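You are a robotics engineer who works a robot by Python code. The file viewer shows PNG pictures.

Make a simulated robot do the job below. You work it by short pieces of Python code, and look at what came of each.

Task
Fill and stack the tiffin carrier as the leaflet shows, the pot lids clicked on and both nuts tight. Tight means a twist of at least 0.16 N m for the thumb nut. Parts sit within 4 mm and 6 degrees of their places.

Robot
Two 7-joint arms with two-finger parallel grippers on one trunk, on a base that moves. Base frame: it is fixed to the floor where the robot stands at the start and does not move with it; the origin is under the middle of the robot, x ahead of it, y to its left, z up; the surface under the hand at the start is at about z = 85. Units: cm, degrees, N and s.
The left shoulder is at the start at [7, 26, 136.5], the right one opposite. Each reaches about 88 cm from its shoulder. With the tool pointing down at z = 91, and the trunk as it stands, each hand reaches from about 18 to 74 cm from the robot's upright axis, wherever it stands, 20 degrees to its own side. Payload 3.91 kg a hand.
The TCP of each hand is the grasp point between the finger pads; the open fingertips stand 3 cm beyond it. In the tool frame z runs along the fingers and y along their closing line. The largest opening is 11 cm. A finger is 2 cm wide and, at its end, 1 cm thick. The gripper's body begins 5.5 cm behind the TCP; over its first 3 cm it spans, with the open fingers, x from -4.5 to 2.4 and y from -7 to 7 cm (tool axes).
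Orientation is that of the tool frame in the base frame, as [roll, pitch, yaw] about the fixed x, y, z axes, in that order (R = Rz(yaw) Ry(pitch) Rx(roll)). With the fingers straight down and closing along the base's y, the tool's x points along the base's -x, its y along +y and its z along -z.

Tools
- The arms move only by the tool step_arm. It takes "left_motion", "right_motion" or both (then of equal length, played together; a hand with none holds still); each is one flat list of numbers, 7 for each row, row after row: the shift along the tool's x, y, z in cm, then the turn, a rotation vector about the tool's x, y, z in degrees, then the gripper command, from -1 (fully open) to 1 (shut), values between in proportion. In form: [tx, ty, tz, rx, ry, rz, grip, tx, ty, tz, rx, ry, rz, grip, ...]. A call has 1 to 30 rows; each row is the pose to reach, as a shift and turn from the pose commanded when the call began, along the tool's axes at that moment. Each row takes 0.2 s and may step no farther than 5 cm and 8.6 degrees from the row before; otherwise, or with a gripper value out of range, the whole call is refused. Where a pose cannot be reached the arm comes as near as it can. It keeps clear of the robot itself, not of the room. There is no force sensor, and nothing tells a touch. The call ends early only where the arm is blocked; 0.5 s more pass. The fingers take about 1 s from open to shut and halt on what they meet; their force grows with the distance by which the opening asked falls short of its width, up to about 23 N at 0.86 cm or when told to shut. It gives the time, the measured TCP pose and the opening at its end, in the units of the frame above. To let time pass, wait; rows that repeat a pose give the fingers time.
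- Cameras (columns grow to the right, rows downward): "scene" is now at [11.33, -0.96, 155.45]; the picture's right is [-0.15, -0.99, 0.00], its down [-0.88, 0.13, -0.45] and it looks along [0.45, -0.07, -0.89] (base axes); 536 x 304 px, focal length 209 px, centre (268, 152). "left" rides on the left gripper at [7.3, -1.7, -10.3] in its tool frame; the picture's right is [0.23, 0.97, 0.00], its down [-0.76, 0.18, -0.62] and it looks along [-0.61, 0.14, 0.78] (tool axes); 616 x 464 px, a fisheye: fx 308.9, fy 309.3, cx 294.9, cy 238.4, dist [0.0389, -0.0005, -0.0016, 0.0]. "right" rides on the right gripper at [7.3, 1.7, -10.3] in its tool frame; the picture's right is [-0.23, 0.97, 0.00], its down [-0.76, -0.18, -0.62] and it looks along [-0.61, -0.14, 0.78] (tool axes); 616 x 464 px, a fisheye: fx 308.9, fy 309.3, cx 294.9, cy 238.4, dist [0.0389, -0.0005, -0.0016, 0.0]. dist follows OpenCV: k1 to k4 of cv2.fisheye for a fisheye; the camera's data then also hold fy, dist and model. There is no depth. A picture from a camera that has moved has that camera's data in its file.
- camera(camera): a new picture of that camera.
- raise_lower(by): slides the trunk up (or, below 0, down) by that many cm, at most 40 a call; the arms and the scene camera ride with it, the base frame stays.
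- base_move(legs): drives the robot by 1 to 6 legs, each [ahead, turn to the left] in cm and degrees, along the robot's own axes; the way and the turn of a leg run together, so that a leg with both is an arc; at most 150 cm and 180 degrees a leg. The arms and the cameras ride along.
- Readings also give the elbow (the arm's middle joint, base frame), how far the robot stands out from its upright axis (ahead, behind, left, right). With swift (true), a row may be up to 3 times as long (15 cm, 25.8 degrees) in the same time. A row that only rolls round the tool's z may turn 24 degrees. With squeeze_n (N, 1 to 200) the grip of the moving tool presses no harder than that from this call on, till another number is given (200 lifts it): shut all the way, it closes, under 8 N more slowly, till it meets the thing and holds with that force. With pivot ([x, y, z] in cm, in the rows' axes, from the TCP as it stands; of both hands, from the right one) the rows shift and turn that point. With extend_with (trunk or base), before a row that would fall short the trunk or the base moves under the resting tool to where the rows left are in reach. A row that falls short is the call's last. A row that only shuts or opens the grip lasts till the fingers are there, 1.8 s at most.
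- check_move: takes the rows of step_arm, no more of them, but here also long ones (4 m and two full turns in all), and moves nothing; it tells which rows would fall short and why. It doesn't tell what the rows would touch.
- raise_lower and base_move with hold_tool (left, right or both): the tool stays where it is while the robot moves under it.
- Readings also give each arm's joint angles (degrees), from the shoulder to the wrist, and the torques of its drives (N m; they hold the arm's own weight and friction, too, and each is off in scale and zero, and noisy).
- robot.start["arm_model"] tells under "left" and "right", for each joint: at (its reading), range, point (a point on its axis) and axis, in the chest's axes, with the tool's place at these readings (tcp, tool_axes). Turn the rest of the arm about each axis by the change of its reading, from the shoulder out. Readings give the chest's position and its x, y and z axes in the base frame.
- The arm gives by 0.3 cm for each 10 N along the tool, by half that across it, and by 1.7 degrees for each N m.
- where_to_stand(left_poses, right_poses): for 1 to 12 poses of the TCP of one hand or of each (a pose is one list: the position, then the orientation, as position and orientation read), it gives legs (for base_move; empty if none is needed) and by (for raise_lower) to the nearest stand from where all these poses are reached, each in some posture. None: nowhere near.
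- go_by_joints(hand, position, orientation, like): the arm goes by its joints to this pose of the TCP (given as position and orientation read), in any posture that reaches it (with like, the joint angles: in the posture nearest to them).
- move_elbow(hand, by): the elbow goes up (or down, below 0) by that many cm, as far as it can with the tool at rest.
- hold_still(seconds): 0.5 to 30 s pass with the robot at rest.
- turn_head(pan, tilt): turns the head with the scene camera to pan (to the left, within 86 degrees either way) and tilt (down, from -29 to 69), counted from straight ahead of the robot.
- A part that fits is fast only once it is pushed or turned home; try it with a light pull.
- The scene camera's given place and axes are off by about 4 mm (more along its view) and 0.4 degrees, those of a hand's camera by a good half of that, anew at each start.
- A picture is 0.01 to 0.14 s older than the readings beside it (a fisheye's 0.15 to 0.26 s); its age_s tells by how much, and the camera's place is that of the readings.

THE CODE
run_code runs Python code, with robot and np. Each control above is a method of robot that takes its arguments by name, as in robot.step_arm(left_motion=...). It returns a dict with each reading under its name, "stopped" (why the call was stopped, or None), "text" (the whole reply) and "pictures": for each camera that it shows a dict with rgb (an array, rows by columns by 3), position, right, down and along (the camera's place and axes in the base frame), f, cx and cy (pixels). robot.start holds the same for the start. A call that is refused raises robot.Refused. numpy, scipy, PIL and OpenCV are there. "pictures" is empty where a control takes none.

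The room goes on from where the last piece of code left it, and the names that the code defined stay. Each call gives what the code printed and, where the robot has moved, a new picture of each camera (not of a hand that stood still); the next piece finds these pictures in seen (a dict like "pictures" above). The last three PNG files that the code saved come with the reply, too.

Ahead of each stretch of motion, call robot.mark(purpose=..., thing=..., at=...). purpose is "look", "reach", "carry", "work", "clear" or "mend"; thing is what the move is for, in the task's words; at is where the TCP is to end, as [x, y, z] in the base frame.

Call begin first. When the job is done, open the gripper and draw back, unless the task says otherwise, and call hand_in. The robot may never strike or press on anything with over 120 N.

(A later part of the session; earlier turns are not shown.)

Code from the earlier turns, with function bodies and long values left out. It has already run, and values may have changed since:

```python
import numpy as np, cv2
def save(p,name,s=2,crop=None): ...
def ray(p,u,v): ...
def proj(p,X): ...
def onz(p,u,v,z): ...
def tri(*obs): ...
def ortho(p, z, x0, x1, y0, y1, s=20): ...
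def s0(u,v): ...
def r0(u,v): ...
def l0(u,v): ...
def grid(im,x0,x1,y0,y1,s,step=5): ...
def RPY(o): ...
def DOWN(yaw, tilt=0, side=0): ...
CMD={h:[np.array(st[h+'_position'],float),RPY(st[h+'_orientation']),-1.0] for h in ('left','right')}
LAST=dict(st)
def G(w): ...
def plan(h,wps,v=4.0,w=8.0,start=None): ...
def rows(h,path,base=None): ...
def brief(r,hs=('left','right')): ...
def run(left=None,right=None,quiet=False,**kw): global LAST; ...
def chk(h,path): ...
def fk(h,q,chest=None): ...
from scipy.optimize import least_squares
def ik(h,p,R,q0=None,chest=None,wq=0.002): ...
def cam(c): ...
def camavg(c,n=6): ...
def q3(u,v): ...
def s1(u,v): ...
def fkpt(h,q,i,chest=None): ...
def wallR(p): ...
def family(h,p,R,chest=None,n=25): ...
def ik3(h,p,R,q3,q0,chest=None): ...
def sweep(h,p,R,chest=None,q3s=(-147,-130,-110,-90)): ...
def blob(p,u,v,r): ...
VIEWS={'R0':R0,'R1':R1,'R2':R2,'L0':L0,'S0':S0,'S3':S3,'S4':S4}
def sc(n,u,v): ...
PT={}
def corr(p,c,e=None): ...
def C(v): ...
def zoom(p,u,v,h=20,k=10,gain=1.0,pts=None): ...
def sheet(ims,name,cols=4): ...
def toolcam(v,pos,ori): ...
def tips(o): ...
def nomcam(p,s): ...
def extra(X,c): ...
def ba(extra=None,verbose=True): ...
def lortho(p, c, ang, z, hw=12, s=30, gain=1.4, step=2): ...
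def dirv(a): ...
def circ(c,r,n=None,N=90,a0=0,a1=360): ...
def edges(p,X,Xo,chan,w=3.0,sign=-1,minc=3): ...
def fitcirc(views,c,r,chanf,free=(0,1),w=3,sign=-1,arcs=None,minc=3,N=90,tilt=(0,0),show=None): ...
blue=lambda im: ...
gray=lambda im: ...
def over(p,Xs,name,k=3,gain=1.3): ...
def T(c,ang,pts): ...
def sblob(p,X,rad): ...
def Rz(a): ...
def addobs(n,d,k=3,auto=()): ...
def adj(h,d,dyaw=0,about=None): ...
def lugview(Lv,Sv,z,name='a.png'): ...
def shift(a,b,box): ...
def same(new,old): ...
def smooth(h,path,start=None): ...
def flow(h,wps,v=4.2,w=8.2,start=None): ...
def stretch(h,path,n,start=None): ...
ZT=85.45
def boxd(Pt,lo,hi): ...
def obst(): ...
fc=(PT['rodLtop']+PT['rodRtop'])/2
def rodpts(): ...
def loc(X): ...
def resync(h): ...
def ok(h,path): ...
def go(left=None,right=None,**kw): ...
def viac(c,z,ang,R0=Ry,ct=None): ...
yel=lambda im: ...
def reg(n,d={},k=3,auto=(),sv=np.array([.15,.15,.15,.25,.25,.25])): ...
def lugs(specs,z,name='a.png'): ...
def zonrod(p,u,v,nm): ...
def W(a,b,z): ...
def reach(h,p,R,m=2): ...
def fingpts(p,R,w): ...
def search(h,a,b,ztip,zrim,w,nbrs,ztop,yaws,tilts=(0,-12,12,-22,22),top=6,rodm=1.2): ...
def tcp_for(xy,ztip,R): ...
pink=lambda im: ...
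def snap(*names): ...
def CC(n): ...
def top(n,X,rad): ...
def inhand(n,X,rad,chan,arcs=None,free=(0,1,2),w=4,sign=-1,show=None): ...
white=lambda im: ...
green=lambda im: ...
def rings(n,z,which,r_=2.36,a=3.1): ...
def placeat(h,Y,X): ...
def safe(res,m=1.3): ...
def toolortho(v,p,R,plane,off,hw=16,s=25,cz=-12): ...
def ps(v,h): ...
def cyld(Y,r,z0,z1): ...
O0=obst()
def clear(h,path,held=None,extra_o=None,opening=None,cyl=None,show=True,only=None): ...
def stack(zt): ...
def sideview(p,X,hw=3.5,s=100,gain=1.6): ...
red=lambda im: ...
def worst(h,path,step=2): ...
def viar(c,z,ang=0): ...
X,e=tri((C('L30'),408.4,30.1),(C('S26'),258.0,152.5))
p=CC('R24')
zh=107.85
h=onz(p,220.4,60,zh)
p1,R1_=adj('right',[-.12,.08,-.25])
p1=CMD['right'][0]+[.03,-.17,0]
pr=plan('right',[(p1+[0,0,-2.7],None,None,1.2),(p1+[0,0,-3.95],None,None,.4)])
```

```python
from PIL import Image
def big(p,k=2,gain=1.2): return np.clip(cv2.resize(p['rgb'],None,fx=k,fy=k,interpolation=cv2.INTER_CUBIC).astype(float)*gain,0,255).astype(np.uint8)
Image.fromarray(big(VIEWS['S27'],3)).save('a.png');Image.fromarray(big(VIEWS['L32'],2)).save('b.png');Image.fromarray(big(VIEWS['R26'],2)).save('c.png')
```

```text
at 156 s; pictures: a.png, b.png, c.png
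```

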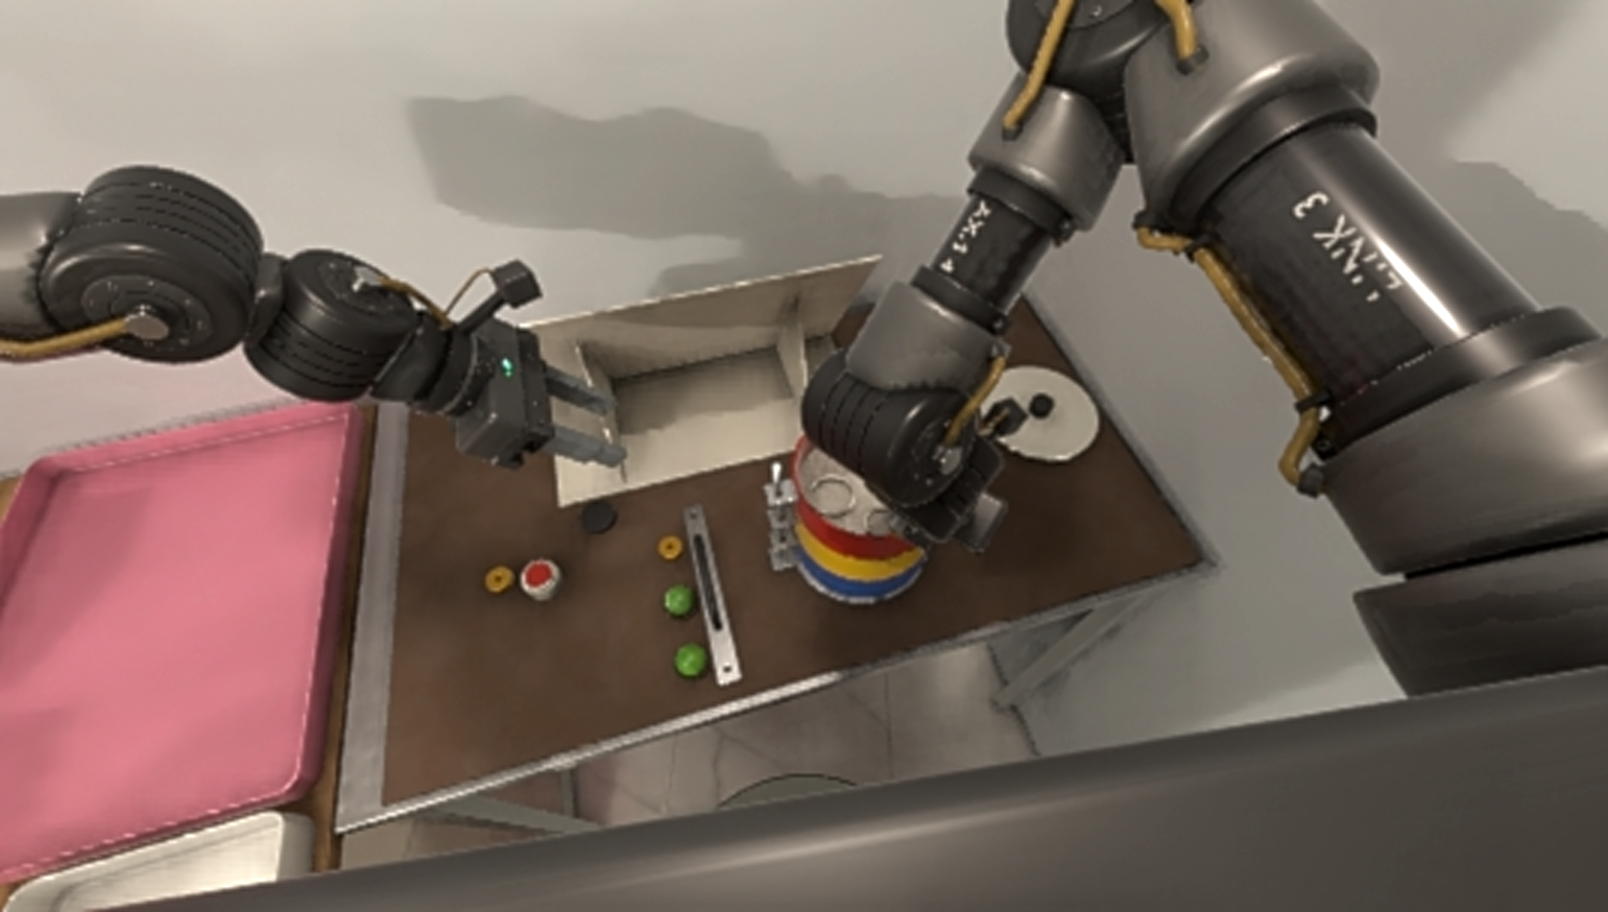

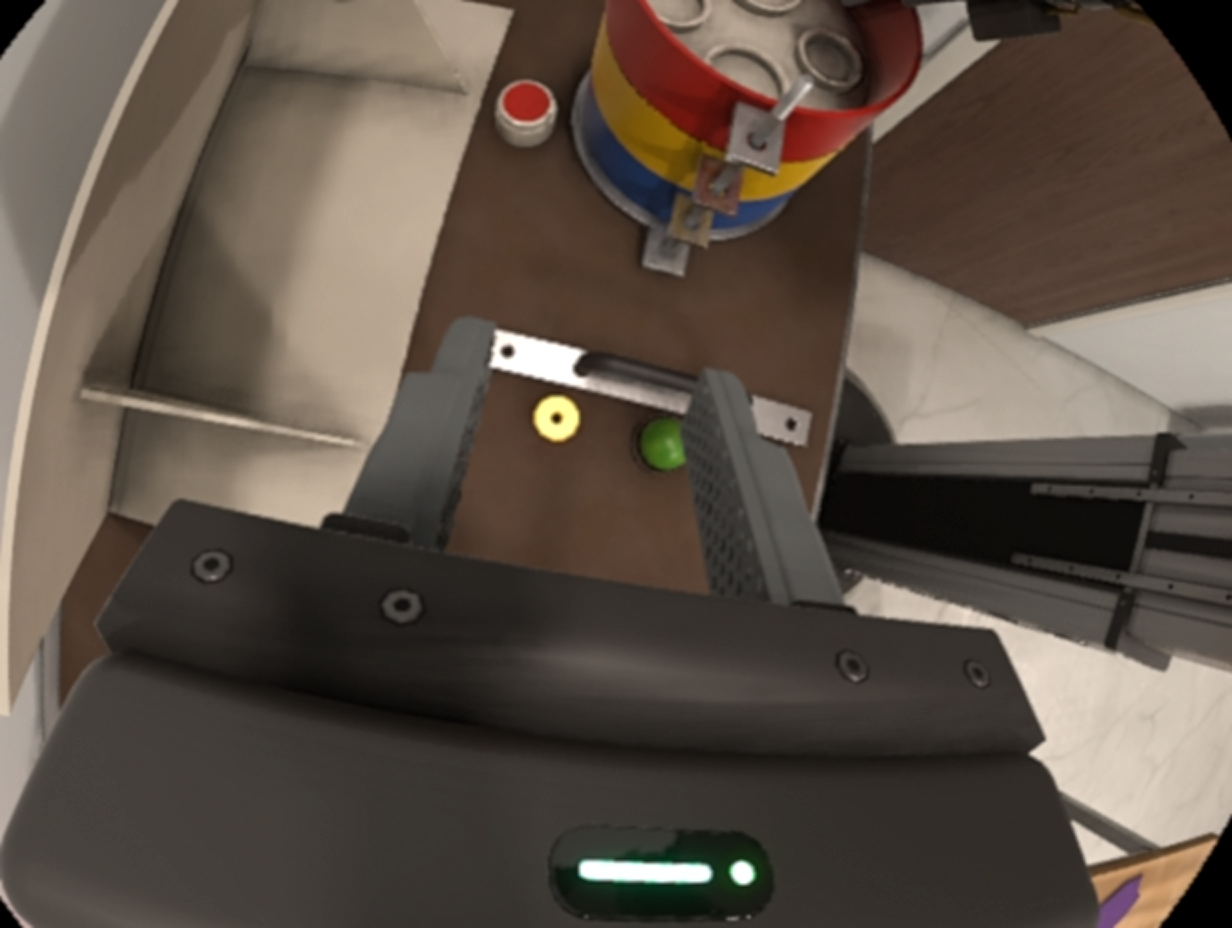

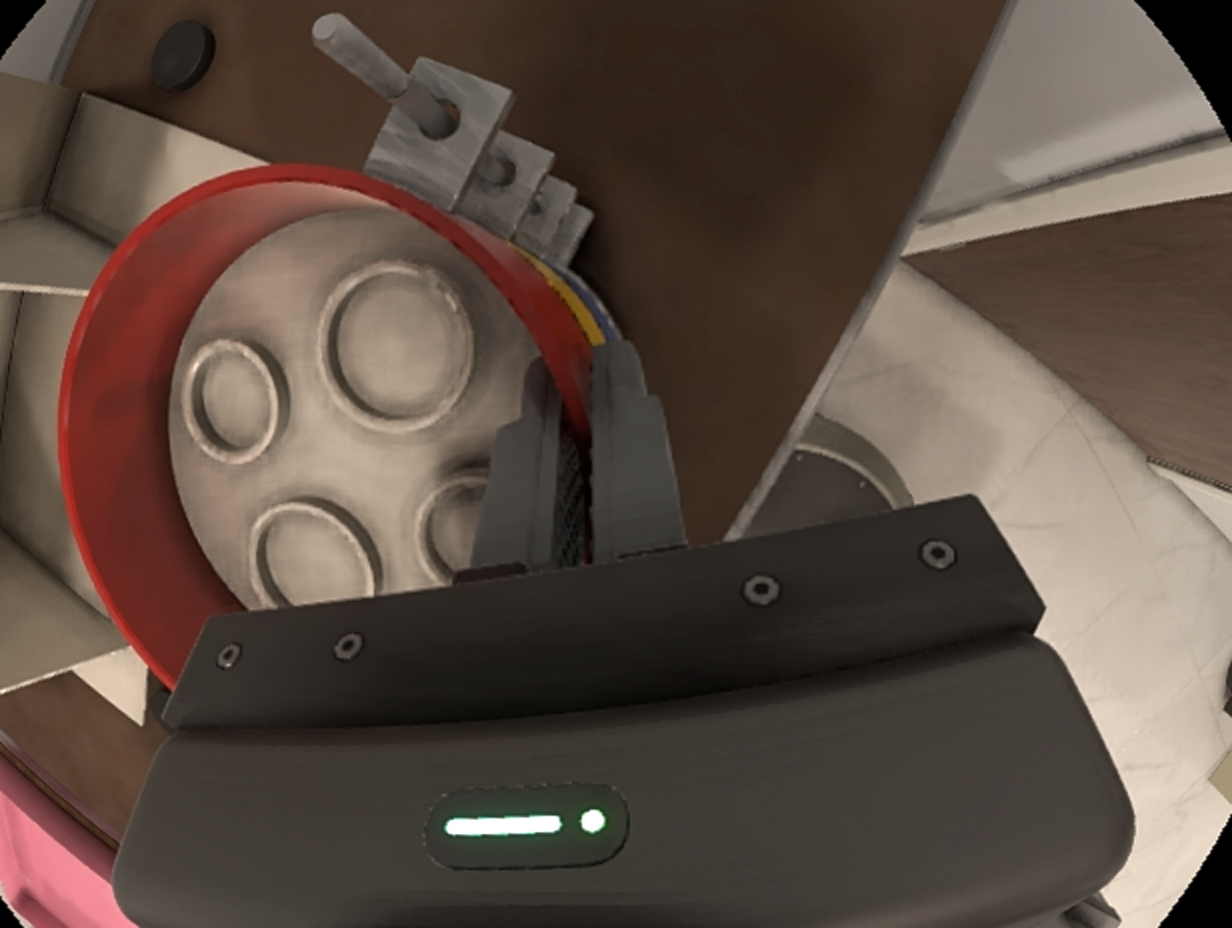

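```python
def best(X,n=8,pref='LRS',maxang=62):
    o=[]
    for v in VIEWS:
        if v[0] not in pref: continue
        p=C(v); d=X-p['position']; dist=np.linalg.norm(d); ang=np.degrees(np.arccos(d@p['along']/dist))
        u,w=proj(p,X); H,Wd=p['rgb'].shape[:2]
        if 15<u<Wd-15 and 15<w<(H*.62 if v[0]!='S' else H) and ang<maxang: o.append((round(dist,1),v,round(np.degrees(np.arcsin(-d[2]/dist))),round(u),round(w)))
    o.sort(); return o[:n]
XR=np.array([72,-20,86.]); XL=np.array([52.3,19,86.])
b=best(XR,8); print(b)
sheet([cv2.putText(zoom(VIEWS[v],u,w,h=40,k=5,gain=2.2),v,(20,60),0,1,(255,255,0),2) for d,v,e,u,w in b],'a.png',4)
b=best(XL,8); print(b)
sheet([cv2.putText(zoom(VIEWS[v],u,w,h=40,k=5,gain=2.2),v,(20,60),0,1,(255,255,0),2) for d,v,e,u,w in b],'b.png',4)
b=best(np.array([40,9.3,87.]),8); print(b)
sheet([cv2.putText(zoom(VIEWS[v],u,w,h=40,k=5,gain=1.6),v,(20,60),0,1,(255,255,0),2) for d,v,e,u,w in b],'c.png',4)
```

```text
[(np.float64(27.3), 'R7', 22, 549, 142), (np.float64(29.2), 'L18', 51, 61, 93), (np.float64(34.9), 'R6', 44, 476, 27), (np.float64(36.3), 'L17', 60, 109, 112), (np.float64(38.2), 'L21', 45, 45, 143), (np.float64(38.3), 'L16', 61, 119, 117), (np.float64(39.7), 'L15', 62, 123, 129), (np.float64(42.6), 'R26', 42, 90, 28)]
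[(np.float64(28.8), 'L22', 47, 33, 54), (np.float64(31.1), 'L4', 41, 421, 262), (np.float64(31.9), 'L10', 43, 527, 62), (np.float64(34.0), 'L9', 70, 353, 30), (np.float64(37.0), 'L0', 79, 235, 44), (np.float64(39.2), 'L31', 81, 210, 258), (np.float64(39.4), 'L28', 81, 211, 260), (np.float64(39.4), 'L29', 81, 211, 260)]
[(np.float64(24.8), 'L4', 52, 262, 228), (np.float64(30.5), 'L7', 42, 23, 126), (np.float64(31.4), 'L11', 46, 25, 194), (np.float64(32.0), 'L6', 65, 371, 143), (np.float64(32.2), 'R10', 35, 42, 183), (np.float64(33.1), 'L12', 50, 47, 171), (np.float64(33.8), 'L9', 66, 394, 175), (np.float64(33.9), 'R11', 38, 54, 174)]
at 156 s; pictures: a.png, b.png, c.png
```

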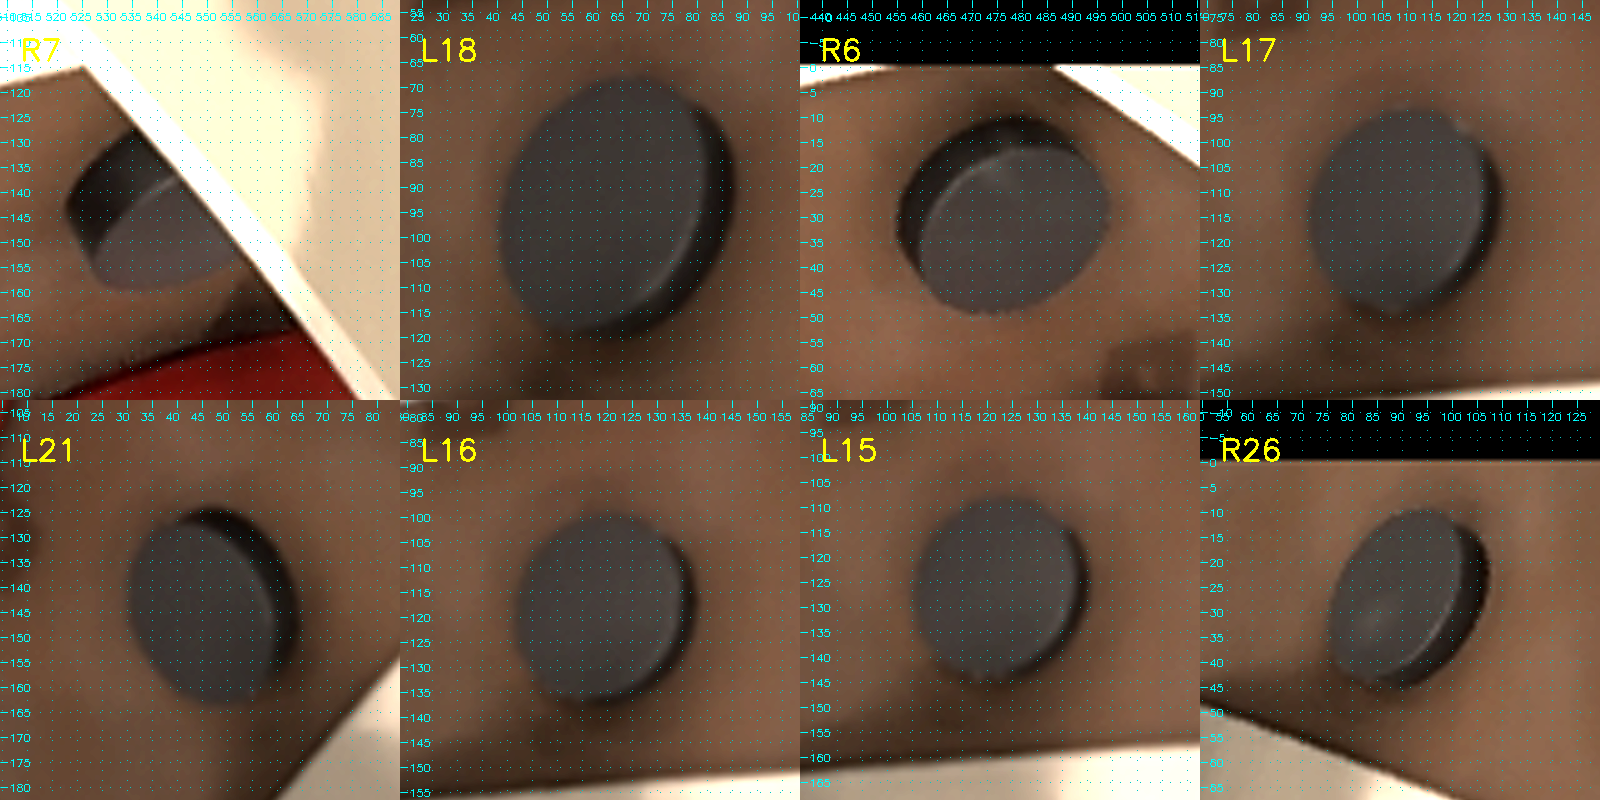

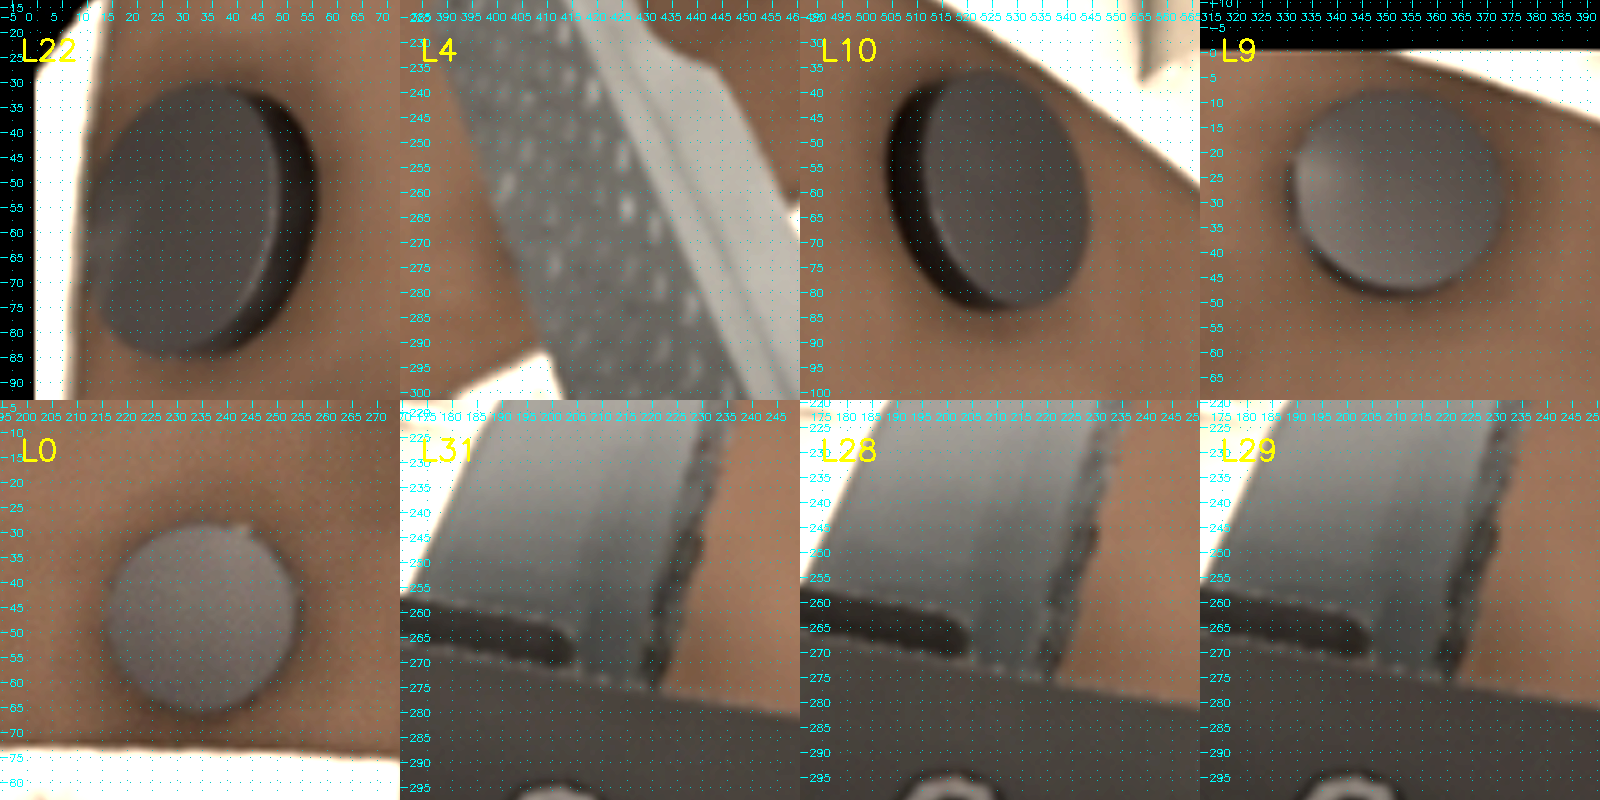

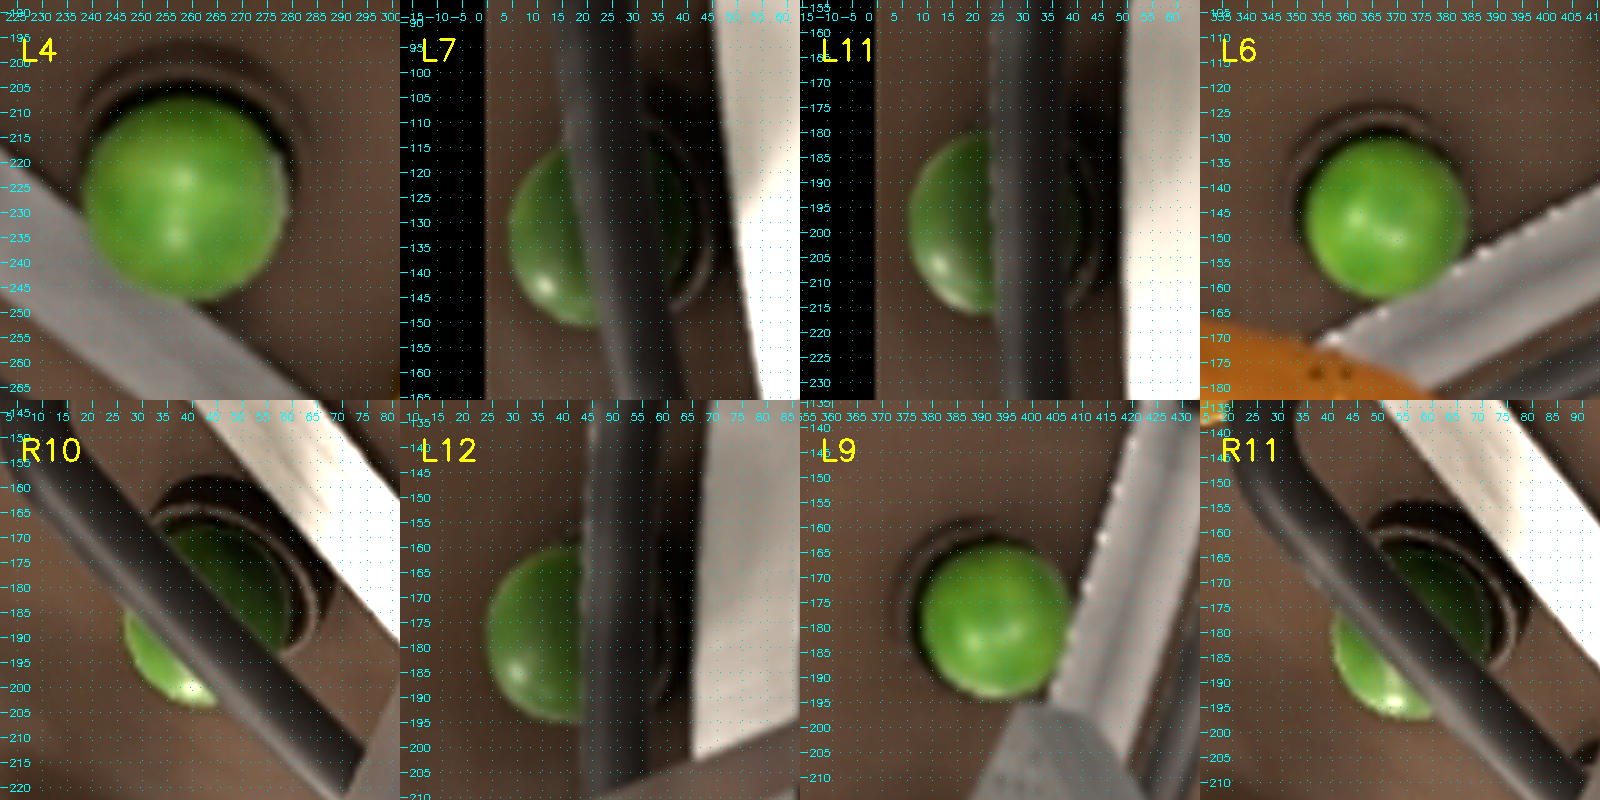

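```python
from scipy.spatial import ConvexHull
from scipy.ndimage import map_coordinates
def silh(p,pts3,N=72):
    uv=proj(p,pts3); H=ConvexHull(uv); q=uv[H.vertices]; q=np.vstack([q,q[:1]])
    s=np.r_[0,np.cumsum(np.linalg.norm(np.diff(q,axis=0),axis=1))]; t=np.linspace(0,s[-1],N,endpoint=False)
    P=np.c_[np.interp(t,s,q[:,0]),np.interp(t,s,q[:,1])]; T=np.roll(P,-1,0)-np.roll(P,1,0); T/=np.linalg.norm(T,axis=1)[:,None]
    n=np.c_[T[:,1],-T[:,0]]; n*=np.sign(((P-P.mean(0))*n).sum(1))[:,None]; return P,n
def fitsil(views,model,x0,free,chanf,sign=1,w=4,minc=.01,show=None,keep=None):
    # sign=+1: channel rises outward
    x=np.array(x0,float); free=list(free)
    for it in range(3):
        E=[]
        for p in views:
            ch=cv2.GaussianBlur(chanf(p['rgb'].astype(float)),(0,0),.6); P,n=silh(p,model(x)); ww=w if it==0 else min(w,2.5)
            t=np.arange(-ww,ww+.01,.25); S=P[:,None]+t[None,:,None]*n[:,None]
            v=map_coordinates(ch,[S[...,1],S[...,0]],order=1); g=np.gradient(v,axis=1)*4*sign; k=g.argmax(1); m=(g.max(1)>minc)&(k>0)&(k<len(t)-1)
            if keep is not None: m&=keep(p,P)
            E.append((p,S[np.arange(len(P)),k][m],n[m]))
        def f(y):
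            z=x.copy(); z[free]=y; o=[]
            for p,q,n in E:
                uv=proj(p,model(z)); o.append((uv@n.T).max(0)-(q*n).sum(1))
            return np.concatenate(o)
        s=least_squares(f,x[free],loss='cauchy',f_scale=.4,diff_step=1e-5); x[free]=s.x
    if show:
        ims=[]
        for p,q,n in E:
            uv=proj(p,model(x)); m=uv.mean(0); h=int(np.abs(uv-m).max()+8); ims.append(cv2.resize(zoom(p,*m,h=h,k=max(2,300//h),gain=1.8,pts=silh(p,model(x))[0]),(500,500)))
        sheet(ims,show,min(3,len(ims)))
    return x.round(3),(len(s.fun),round(float(np.median(abs(s.fun))),2),round(float(np.mean(abs(s.fun)<.6)),2))
cylm=lambda x: np.vstack([circ([x[0],x[1],x[2]],x[3],N=72),circ([x[0],x[1],x[2]+x[4]],x[3],N=72)])
def sphm(x):
    u=np.linspace(0,2*np.pi,48,endpoint=False); v=np.radians(np.linspace(-85,85,30)); U,V=np.meshgrid(u,v)
    return np.array(x[:3])+x[3]*np.c_[(np.cos(V)*np.cos(U)).ravel(),(np.cos(V)*np.sin(U)).ravel(),np.sin(V).ravel()]
brown=lambda im:(im[...,0]-im[...,2])
for v in['L18','R6','L17','L21','L16','L15','R26']:
    print(v,fitsil([C(v)],cylm,[72,-20,ZT,2.15,.95],[0,1,3,4],brown,minc=1.5))
for v in['L22','L10','L9','L0']:
    print(v,fitsil([C(v)],cylm,[52.3,19,ZT,2.15,.95],[0,1,3,4],brown,minc=1.5))
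print(fitsil([C(v) for v in['L22','L10','L9','L0']],cylm,[52.3,19,ZT,2.15,.95],[0,1,3,4],brown,minc=1.5,show='a.png'))
grn=lambda im:im[...,1]-im[...,0]
b=best(np.array([32.8,8.1,87.]),12); print(b)
sheet([cv2.putText(zoom(VIEWS[v],u,w,h=40,k=5,gain=1.6),v,(20,60),0,1,(255,255,0),2) for d,v,e,u,w in b],'c.png',4)
print(fitsil([C(v) for v in['L4','L6','L9','L32','L12','S27']],sphm,[39.9,9.4,87.1,1.65],[0,1,2,3],grn,sign=-1,w=6,minc=2,show='b.png'))
```

```text
L18 (array([ 71.772, -19.933,  85.45 ,   2.134,   0.908]), (72, 0.23, 0.96))
R6 (array([ 72.199, -20.504,  85.45 ,   2.174,   0.979]), (72, 0.21, 0.99))
L17 (array([ 71.905, -19.866,  85.45 ,   2.121,   1.031]), (72, 0.21, 0.92))
L21 (array([ 71.971, -19.793,  85.45 ,   2.106,   0.972]), (72, 0.24, 0.93))
L16 (array([ 71.905, -19.89 ,  85.45 ,   2.146,   0.902]), (72, 0.26, 0.83))
L15 (array([ 72.155, -20.344,  85.45 ,   2.132,   1.047]), (72, 0.25, 0.92))
R26 (array([ 71.952, -20.134,  85.45 ,   2.119,   1.004]), (72, 0.21, 0.99))
L22 (array([52.456, 19.31 , 85.45 ,  2.151,  0.926]), (66, 0.26, 0.88))
L10 (array([52.378, 19.325, 85.45 ,  2.115,  0.998]), (72, 0.21, 0.97))
L9 (array([52.396, 19.195, 85.45 ,  2.175,  0.83 ]), (72, 0.23, 0.92))
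L0 (array([52.668, 19.016, 85.45 ,  2.216,  0.421]), (72, 0.26, 0.89))
(array([52.412, 19.288, 85.45 ,  2.133,  0.956]), (256, 0.29, 0.69))
[(np.float64(17.6), 'L5', 46, 154, 228), (np.float64(23.1), 'L4', 58, 190, 169), (np.float64(32.9), 'L6', 62, 311, 179), (np.float64(33.4), 'L7', 37, 39, 199), (np.float64(33.9), 'L11', 42, 33, 270), (np.float64(35.0), 'R10', 32, 91, 230), (np.float64(35.1), 'L12', 46, 50, 244), (np.float64(35.3), 'L9', 61, 376, 237), (np.float64(36.1), 'L27', 46, 180, 271), (np.float64(36.6), 'R11', 34, 99, 220), (np.float64(37.0), 'R18', 46, 43, 77), (np.float64(37.3), 'L21', 44, 477, 224)]
(array([39.618,  9.212, 87.276,  1.561]), (347, 0.51, 0.53))
at 156 s; pictures: a.png, c.png, b.png
```

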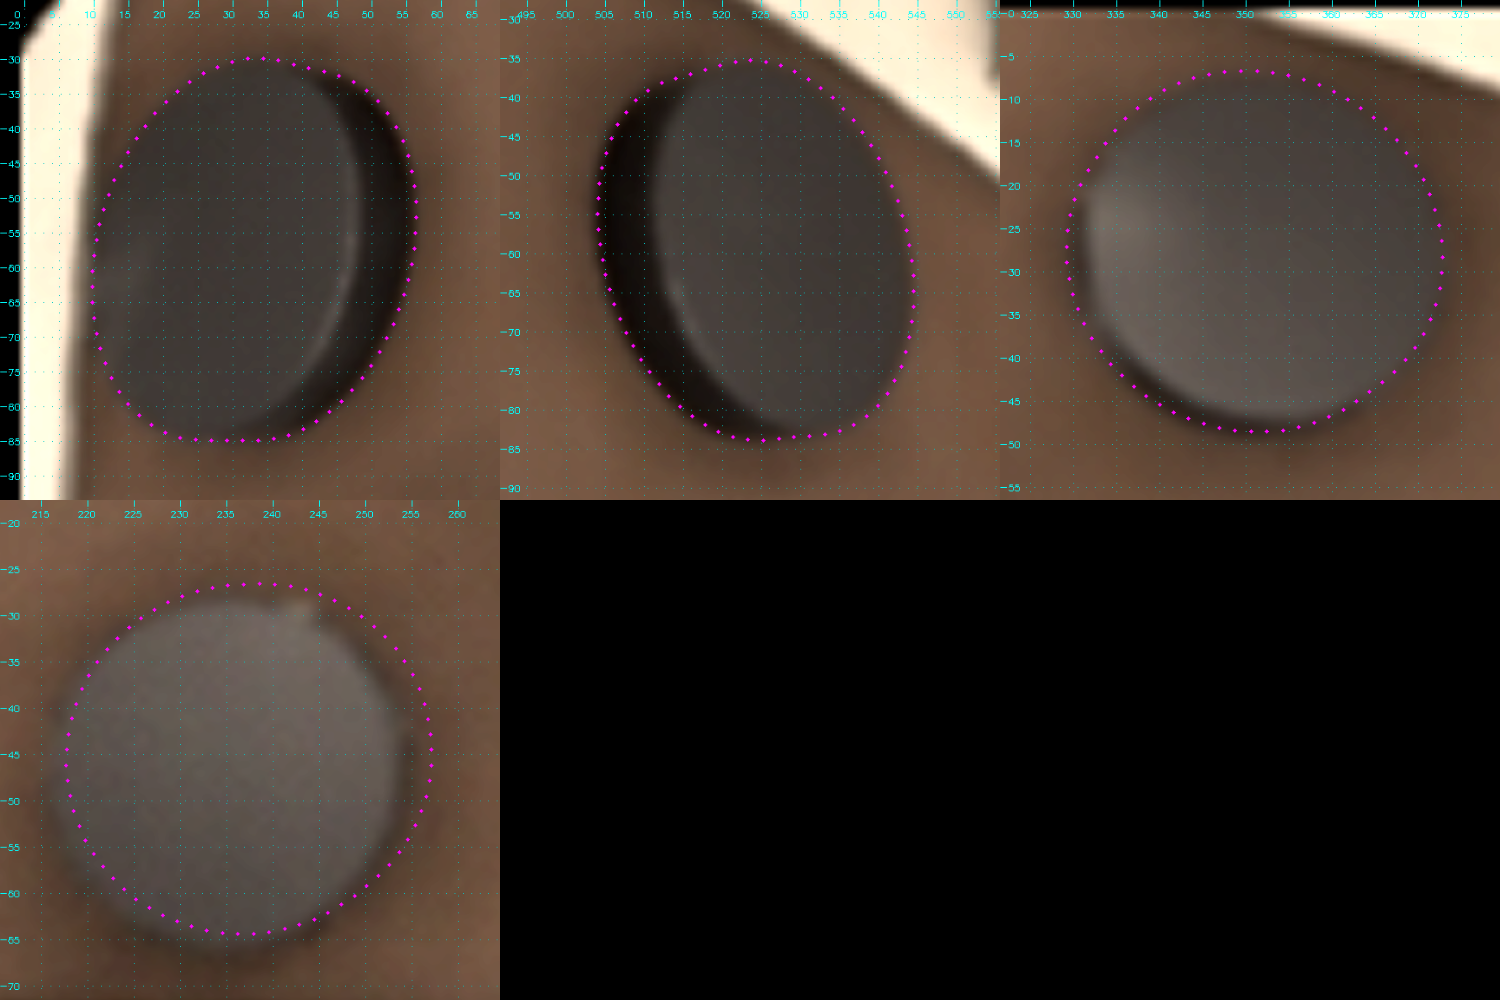

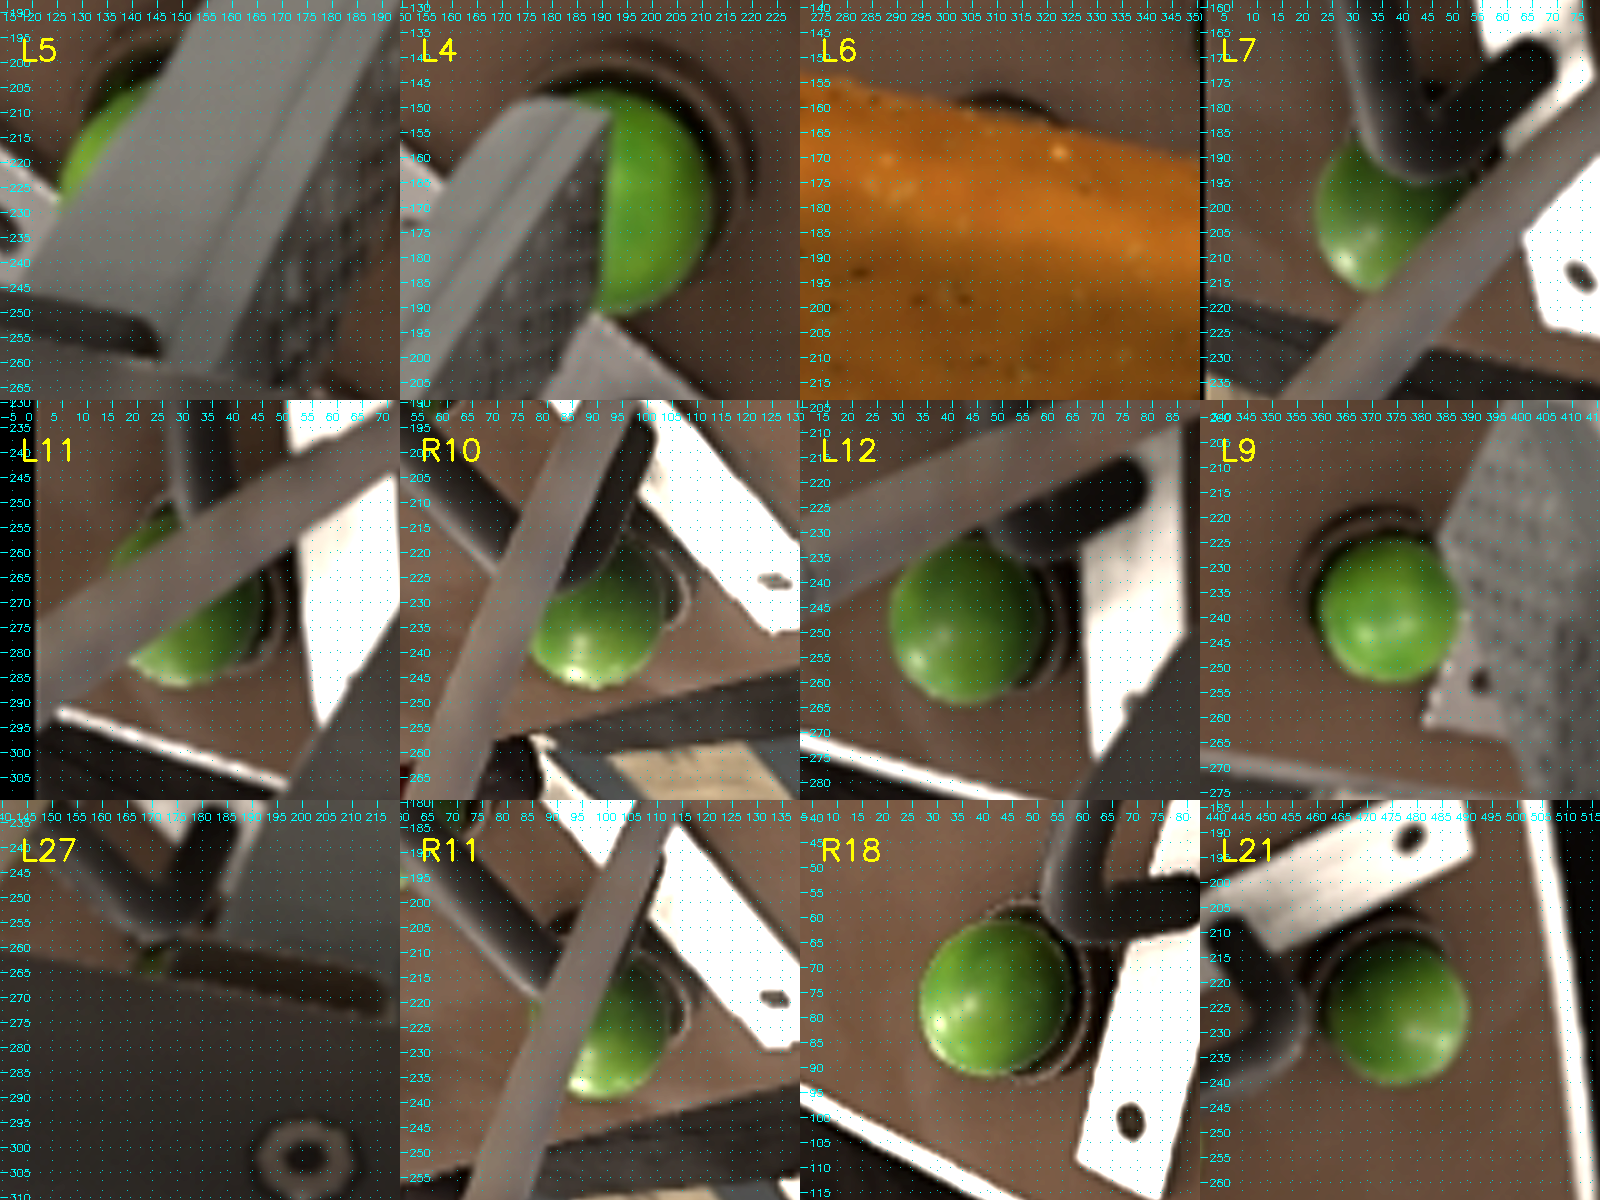

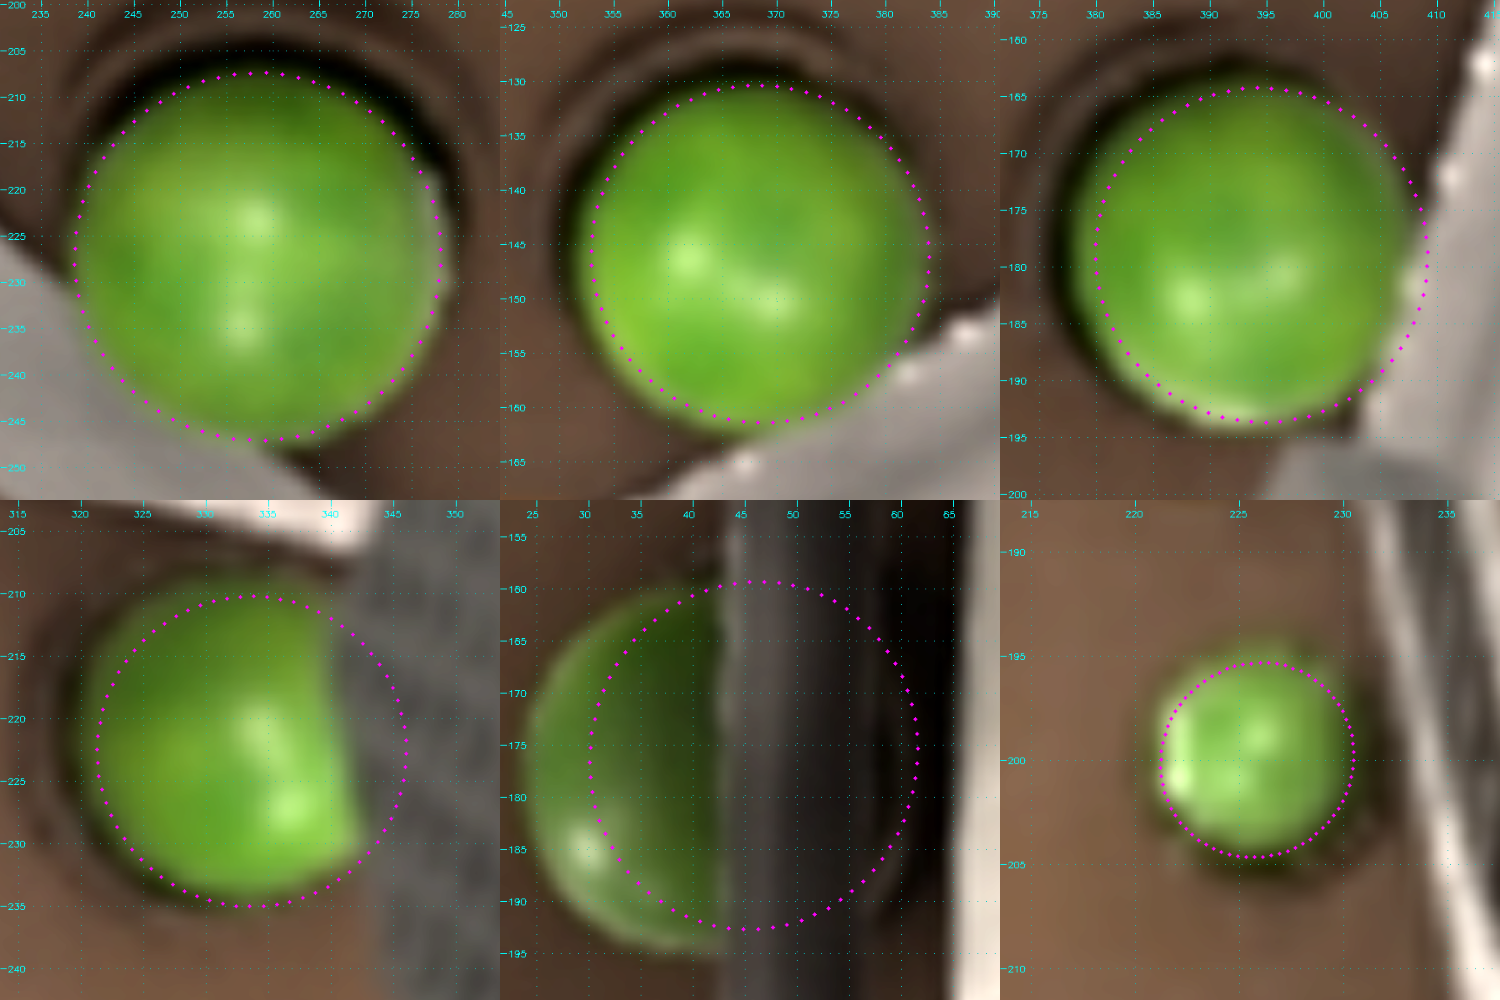

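```python
PT['lidL']=np.array([52.41,19.29,ZT+.97]); PT['lidR']=np.array([71.97,-20.05,ZT+.97])
print(fitsil([C(v) for v in['R18','L21','L9','S27']],sphm,[32.8,8.2,87.1,1.65],[0,1,2,3],grn,sign=-1,w=6,minc=2))
print(fitsil([C(v) for v in['L4','L6','L9','S27']],sphm,[39.7,9.3,87.1,1.65],[0,1,3],grn,sign=-1,w=4,minc=2))
print(fitsil([C(v) for v in['L4','L21','L9','S27']],sphm,[32.8,8.2,87.1,1.65],[0,1,3],grn,sign=-1,w=4,minc=2))
print({k:len(v) for k,v in O0.items()}, LAST.keys())
for y,t in [(40,25),(40,35),(50,25),(50,30),(50,35),(60,25),(60,30),(60,35),(70,30),(80,30),(90,35),(-130,-20),(-120,-20),(-110,-20),(-100,-20),(-120,-28),(-110,-15)]:
    R=DOWN(y,t); p=tcp_for(PT['lidR'],ZT+.3,R)
    res=clear('right',[(p+[0,0,dz],R,G(5.6)) for dz in(0,3,6,9,15,22)],show=False)
    print(y,t,{k:v for k,v in res.items() if v[0]<5},reach('right',p,R)); worst('right',[(p,R,0),(p+[0,0,10],R,0)],1)
```

```text
(array([32.817,  8.313, 87.064,  1.562]), (267, 0.48, 0.62))
(array([39.625,  9.162, 87.1  ,  1.563]), (286, 0.51, 0.54))
(array([32.845,  8.231, 87.1  ,  1.537]), (228, 0.49, 0.57))
{'rodL': 43, 'rodR': 43, 'stand': 1333, 'ribs': 190, 'wallR': 945, 'wallB': 1458} dict_keys(['stopped', 'text', 't', 'left_position', 'left_orientation', 'left_opening', 'left_joint angles', 'left_joint torques', 'left_elbow', 'right_position', 'right_orientation', 'right_opening', 'right_joint angles', 'right_joint torques', 'right_elbow', "right joints allow a turn about the tool's z of", 'trunk travel left (down, up)', 'robot x, y, heading', 'stands out', 'chest position', 'chest axes', 'head pan, tilt', 'pictures'])
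40 25 {'stand': (0.3, 'body', 4)} (np.float64(37.0), array([  72.,   15., -110.,   39.,  -36.,   11.,  -97.]))
worst wall [21, 16]
40 35 {'stand': (0.4, 'fing', 4)} (np.float64(45.6), array([  65.,   23.,  -95.,   48.,  -30.,    2., -107.]))
worst wall [17, 12]
50 25 {'stand': (0.6, 'body', 4)} (np.float64(27.7), array([  71.,   12., -110.,   30.,  -38.,   20., -110.]))
worst wall [22, 17]
50 30 {'stand': (1.0, 'body', 4)} (np.float64(36.0), array([  70.,   16., -110.,   38.,  -31.,   18., -107.]))
worst wall [20, 15]
50 35 {'stand': (0.9, 'fing', 4)} (np.float64(37.2), array([  66.,   20.,  -95.,   39.,  -33.,   13., -118.]))
worst wall [18, 13]
60 25 {'stand': (1.3, 'body', 4)} (np.float64(19.3), array([  71.,    7., -125.,   21.,  -30.,   36., -109.]))
worst wall [24, 19]
60 30 {'stand': (1.4, 'fing', 5)} (np.float64(22.0), array([  72.,   13., -125.,   30.,  -21.,   33., -105.]))
worst wall [22, 16]
60 35 {'stand': (1.4, 'fing', 5)} (np.float64(26.6), array([  68.,   15., -110.,   29.,  -28.,   31., -118.]))
worst wall [20, 15]
70 30 {'stand': (1.4, 'fing', 5)} (np.float64(7.0), array([  67.,    6., -140.,   11.,   -7.,   53.,  -98.]))
worst wall [26, 18]
80 30 {'stand': (1.5, 'fing', 5)} None
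worst wall [None, 21]
90 35 {'stand': (1.9, 'fing', 5), 'wallR': (4.8, 'wrist', 1)} None
worst wall [None, None]
-130 -20 {'stand': (0.5, 'body', 4)} (np.float64(22.0), array([  73.,    6., -125.,   24.,  -35.,   29.,   80.]))
worst wall [25, 20]
-120 -20 {'stand': (0.8, 'body', 4)} (np.float64(7.0), array([  72.,    4., -140.,   20.,  -23.,   41.,   85.]))
worst wall [26, 21]
-110 -20 {'stand': (1.4, 'fing', 5)} None
worst wall [None, 22]
-100 -20 {'stand': (1.5, 'fing', 5)} None
worst wall [None, 24]
-120 -28 {'stand': (1.4, 'fing', 5)} (np.float64(22.0), array([  72.,   11., -125.,   28.,  -24.,   34.,   74.]))
worst wall [23, 17]
-110 -15 {'stand': (0.8, 'back', 2)} None
worst wall [None, 25]
at 156 s; pictures: none, as the robot has not moved
```

```python
PT['ballF']=np.array([39.65,9.25,87.1]); PT['ballN']=np.array([32.82,8.3,87.1])
RlR=DOWN(58,30); plR=tcp_for(PT['lidR'],ZT+.3,RlR); zR=RlR.apply([0,0,1]); hovR=plR-6.5*zR
p0,R0,_=CMD['right']
rel=plan('right',[(None,None,2.6)])
pr=flow('right',[(p0+[0,0,6.5],None,2.6,3.3),(p0+[0.5,-2,11],DOWN(-34,23),3.2),([50,-26,113],DOWN(-5,18),4.2),([62,-27,104],DOWN(35,25),5.2),(hovR,RlR,5.6,3.5)],start=rel[-1])
full=lambda zt:{'tiers':np.vstack([circ([*fc[:2],z],8,N=160) for z in np.arange(zt,86,-.7)])}
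clear('right',pr[2:],extra_o=full(102.3)); worst('right',pr,1); ok('right',rel+pr)
clear('right',plan('right',[(plR,RlR,5.6,1)],start=pr[-1]))
RpR=DOWN(-79,44); ppR=tcp_for(PT['potR'],ZT+1.3,RpR)+.2*dirv(21); zL=RpR.apply([0,0,1]); hovL=ppR-7*zL
print(hovR,ppR,hovL)
pl=flow('left',[([53,6,101],DOWN(-79,42),4.8),(hovL,RpR,4.8,3)])
clear('left',pl,extra_o=full(102.3)); ok('left',pl)
clear('left',plan('left',[(ppR,RpR,4.7,1)],start=pl[-1]),extra_o=full(102.3))
print(LAST['text'])
```

```text
right 17 {'rodR': (3.1, 'fing', 5), 'stand': (4.8, 'cam', 16), 'tiers': (2.9, 'fing', 0)}
worst wall [32, 29, 28, 27, 24, 18, 14, 9, 7, 6, 5, 5, 5, 6, 7, 9, 11, 13, 15]
right 7 {'stand': (2.2, 'cam', 6)}
[ 69.71784313 -23.65420441  94.27724134] [56.24017171 -7.17522802 89.32481442] [55.31234225 -2.40195924 94.36019303]
left 10 {'rodL': (5.9, 'body', 9), 'stand': (2.1, 'wrist', 9), 'ribs': (5.9, 'fing', 9), 'tiers': (2.1, 'fing', 9)}
left 7 {'rodL': (5.9, 'body', 0), 'stand': (2.1, 'wrist', 0), 'ribs': (1.5, 'fing', 6), 'tiers': (0.5, 'fing', 6)}
t: 156.1
left_position: [47.02, 13.02, 112.49]
left_orientation: [-179.6, -38.2, -79.8]
left_opening: 4.9
left_joint angles: [94.4, 45.1, -104.1, 121.9, -40.9, -0.4, -94.9]
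left_joint torques: [16.4, 0.74, 5.33, 1.18, 1.43, -0.26, 0.21]
left_elbow: [35.98, 50.5, 138.23]
right_position: [39.86, -18.31, 101.88]
right_orientation: [-179.5, -24.7, -42.9]
right_opening: 0.51
right_joint angles: [101.9, -2.7, -135.7, 131.2, -71.2, -23.5, 83.3]
right_joint torques: [16.46, 1.79, 6.31, 1.62, -0.64, 0.1, 0.2]
right_elbow: [44.18, -22.08, 142.28]
right joints allow a turn about the tool's z of: [90.0, -250.0]
trunk travel left (down, up): [-87.4, 6.6]
robot x, y, heading: [0.16, 0.41, -0.2]
stands out: [52.3, 28.4, 58.0, 32.6]
chest position: [0.02, 0.01, 136.56]
chest axes: [[1.0, 0.0, -0.0002], [0.0, 1.0, -0.0001], [0.0002, 0.0001, 1.0]]
head pan, tilt: [-8.0, 56.0]
at 156 s; pictures: scene
```

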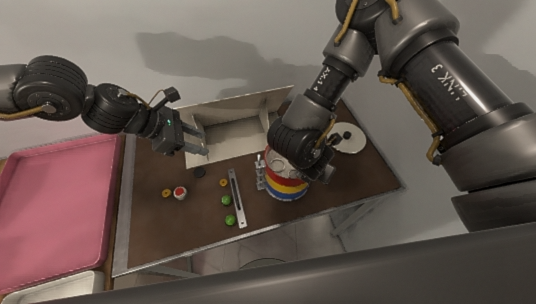

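```python
pr=flow('right',[(p0+[0,0,6.5],None,2.6,3.3),(p0+[1.5,-.5,10.5],DOWN(-40,23),3.2),([52,-22,112.5],DOWN(-25,15),4.0),([62,-25.5,107],DOWN(0,15),4.6),([67,-25,100],DOWN(35,22),5.2),(hovR,RlR,5.6,3.5)],start=rel[-1])
clear('right',pr[2:],extra_o=full(102.3)); worst('right',pr,1); ok('right',rel+pr)
for p,R,g in pr[6:16:3]: print(p.round(0)); sweep('right',p,R)
```

```text
right 19 {'rodR': (2.4, 'fing', 4), 'stand': (3.6, 'body', 10), 'tiers': (2.7, 'fing', 0)}
worst wall [32, 29, 29, 28, 23, 19, 16, 13, 12, 11, 11, 11, 10, 10, 10, 10, 11, 11, 13, 14, 15]
[ 48. -21. 112.]
   q3 -147 ok [ 39. -29. 157.] wall 25 [ 127.    8. -147.  124.  -42.   -5.   41.]
   q3 -130 ok [ 40. -35. 152.] wall 19 [ 118.   17. -130.  124.  -62.   -6.   39.]
   q3 -110 ok [ 42. -39. 145.] wall 15 [ 106.   24. -110.  123.  -82.   -9.   37.]
   q3 -90 NO [ 42. -40. 138.] wall 14 [  93.   26.  -90.  122. -100.  -12.   37.]
[ 57. -24. 110.]
   q3 -147 ok [ 40. -35. 152.] wall 19 [ 119.   17. -147.  106.  -39.    1.    4.]
   q3 -130 ok [ 41. -40. 148.] wall 15 [ 112.   25. -130.  105.  -56.   -3.   -1.]
   q3 -110 ok [ 41. -43. 142.] wall 12 [ 101.   30. -110.  103.  -72.   -9.   -6.]
   q3 -90 NO [ 41. -43. 136.] wall 11 [ 89.  32. -90. 100. -87. -16. -10.]
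[ 63. -25. 106.]
   q3 -147 ok [ 42. -37. 147.] wall 17 [ 111.   20. -147.   91.  -32.    4.  -26.]
   q3 -130 ok [ 41. -41. 143.] wall 13 [ 104.   27. -130.   89.  -47.   -0.  -34.]
   q3 -110 ok [ 41. -43. 138.] wall 11 [  94.   31. -110.   87.  -61.   -7.  -42.]
   q3 -90 ok [ 40. -44. 133.] wall 10 [ 84.  33. -90.  84. -74. -16. -48.]
[ 66. -25. 101.]
   q3 -147 ok [ 42. -38. 142.] wall 16 [ 103.   22. -147.   82.  -22.    7.  -52.]
   q3 -130 ok [ 42. -41. 139.] wall 13 [  97.   27. -130.   80.  -36.    3.  -61.]
   q3 -110 ok [ 41. -43. 135.] wall 11 [  88.   32. -110.   78.  -50.   -3.  -71.]
   q3 -90 ok [ 40. -44. 130.] wall 10 [ 79.  33. -90.  75. -61. -11. -80.]
at 156 s; pictures: scene
```

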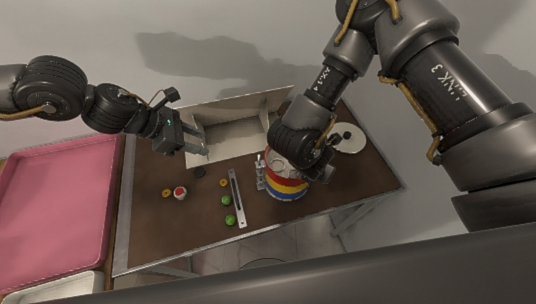

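```python
robot.mark(purpose='clear',thing='red tier',at=list(pr[2][0]))
go(right=rel,quiet=True)
go(right=pr[:3])
snap('R27','L33','S28')
same('L33','L29') if False else None
for v in['R27']:
    p=CC(v); print(fitcirc([p],np.r_[fc[:2],102.3],8.0,red,free=(0,1,2,4,5),w=5,show='a.png'))
print(shift('L32','L33',(300,0,460,140)))
```

```text
right t 158.0 pos [39.65, -18.41, 107.95] ori [-179.9, -24.9, -42.1] open 2.61 err [-0.33  0.01 -0.06] q [111.6, -1.3, -130.8, 137.4, -70.9, -15.8, 83.9]
(array([ 4.54420e+01, -1.28810e+01,  1.02461e+02,  8.00000e+00,
        5.50000e-02,  6.87000e-01]), (56, 0.1, 0.98))
(array([-1.17,  0.33], dtype=float32), 0.976)
at 158 s; pictures: scene, right, a.png
```

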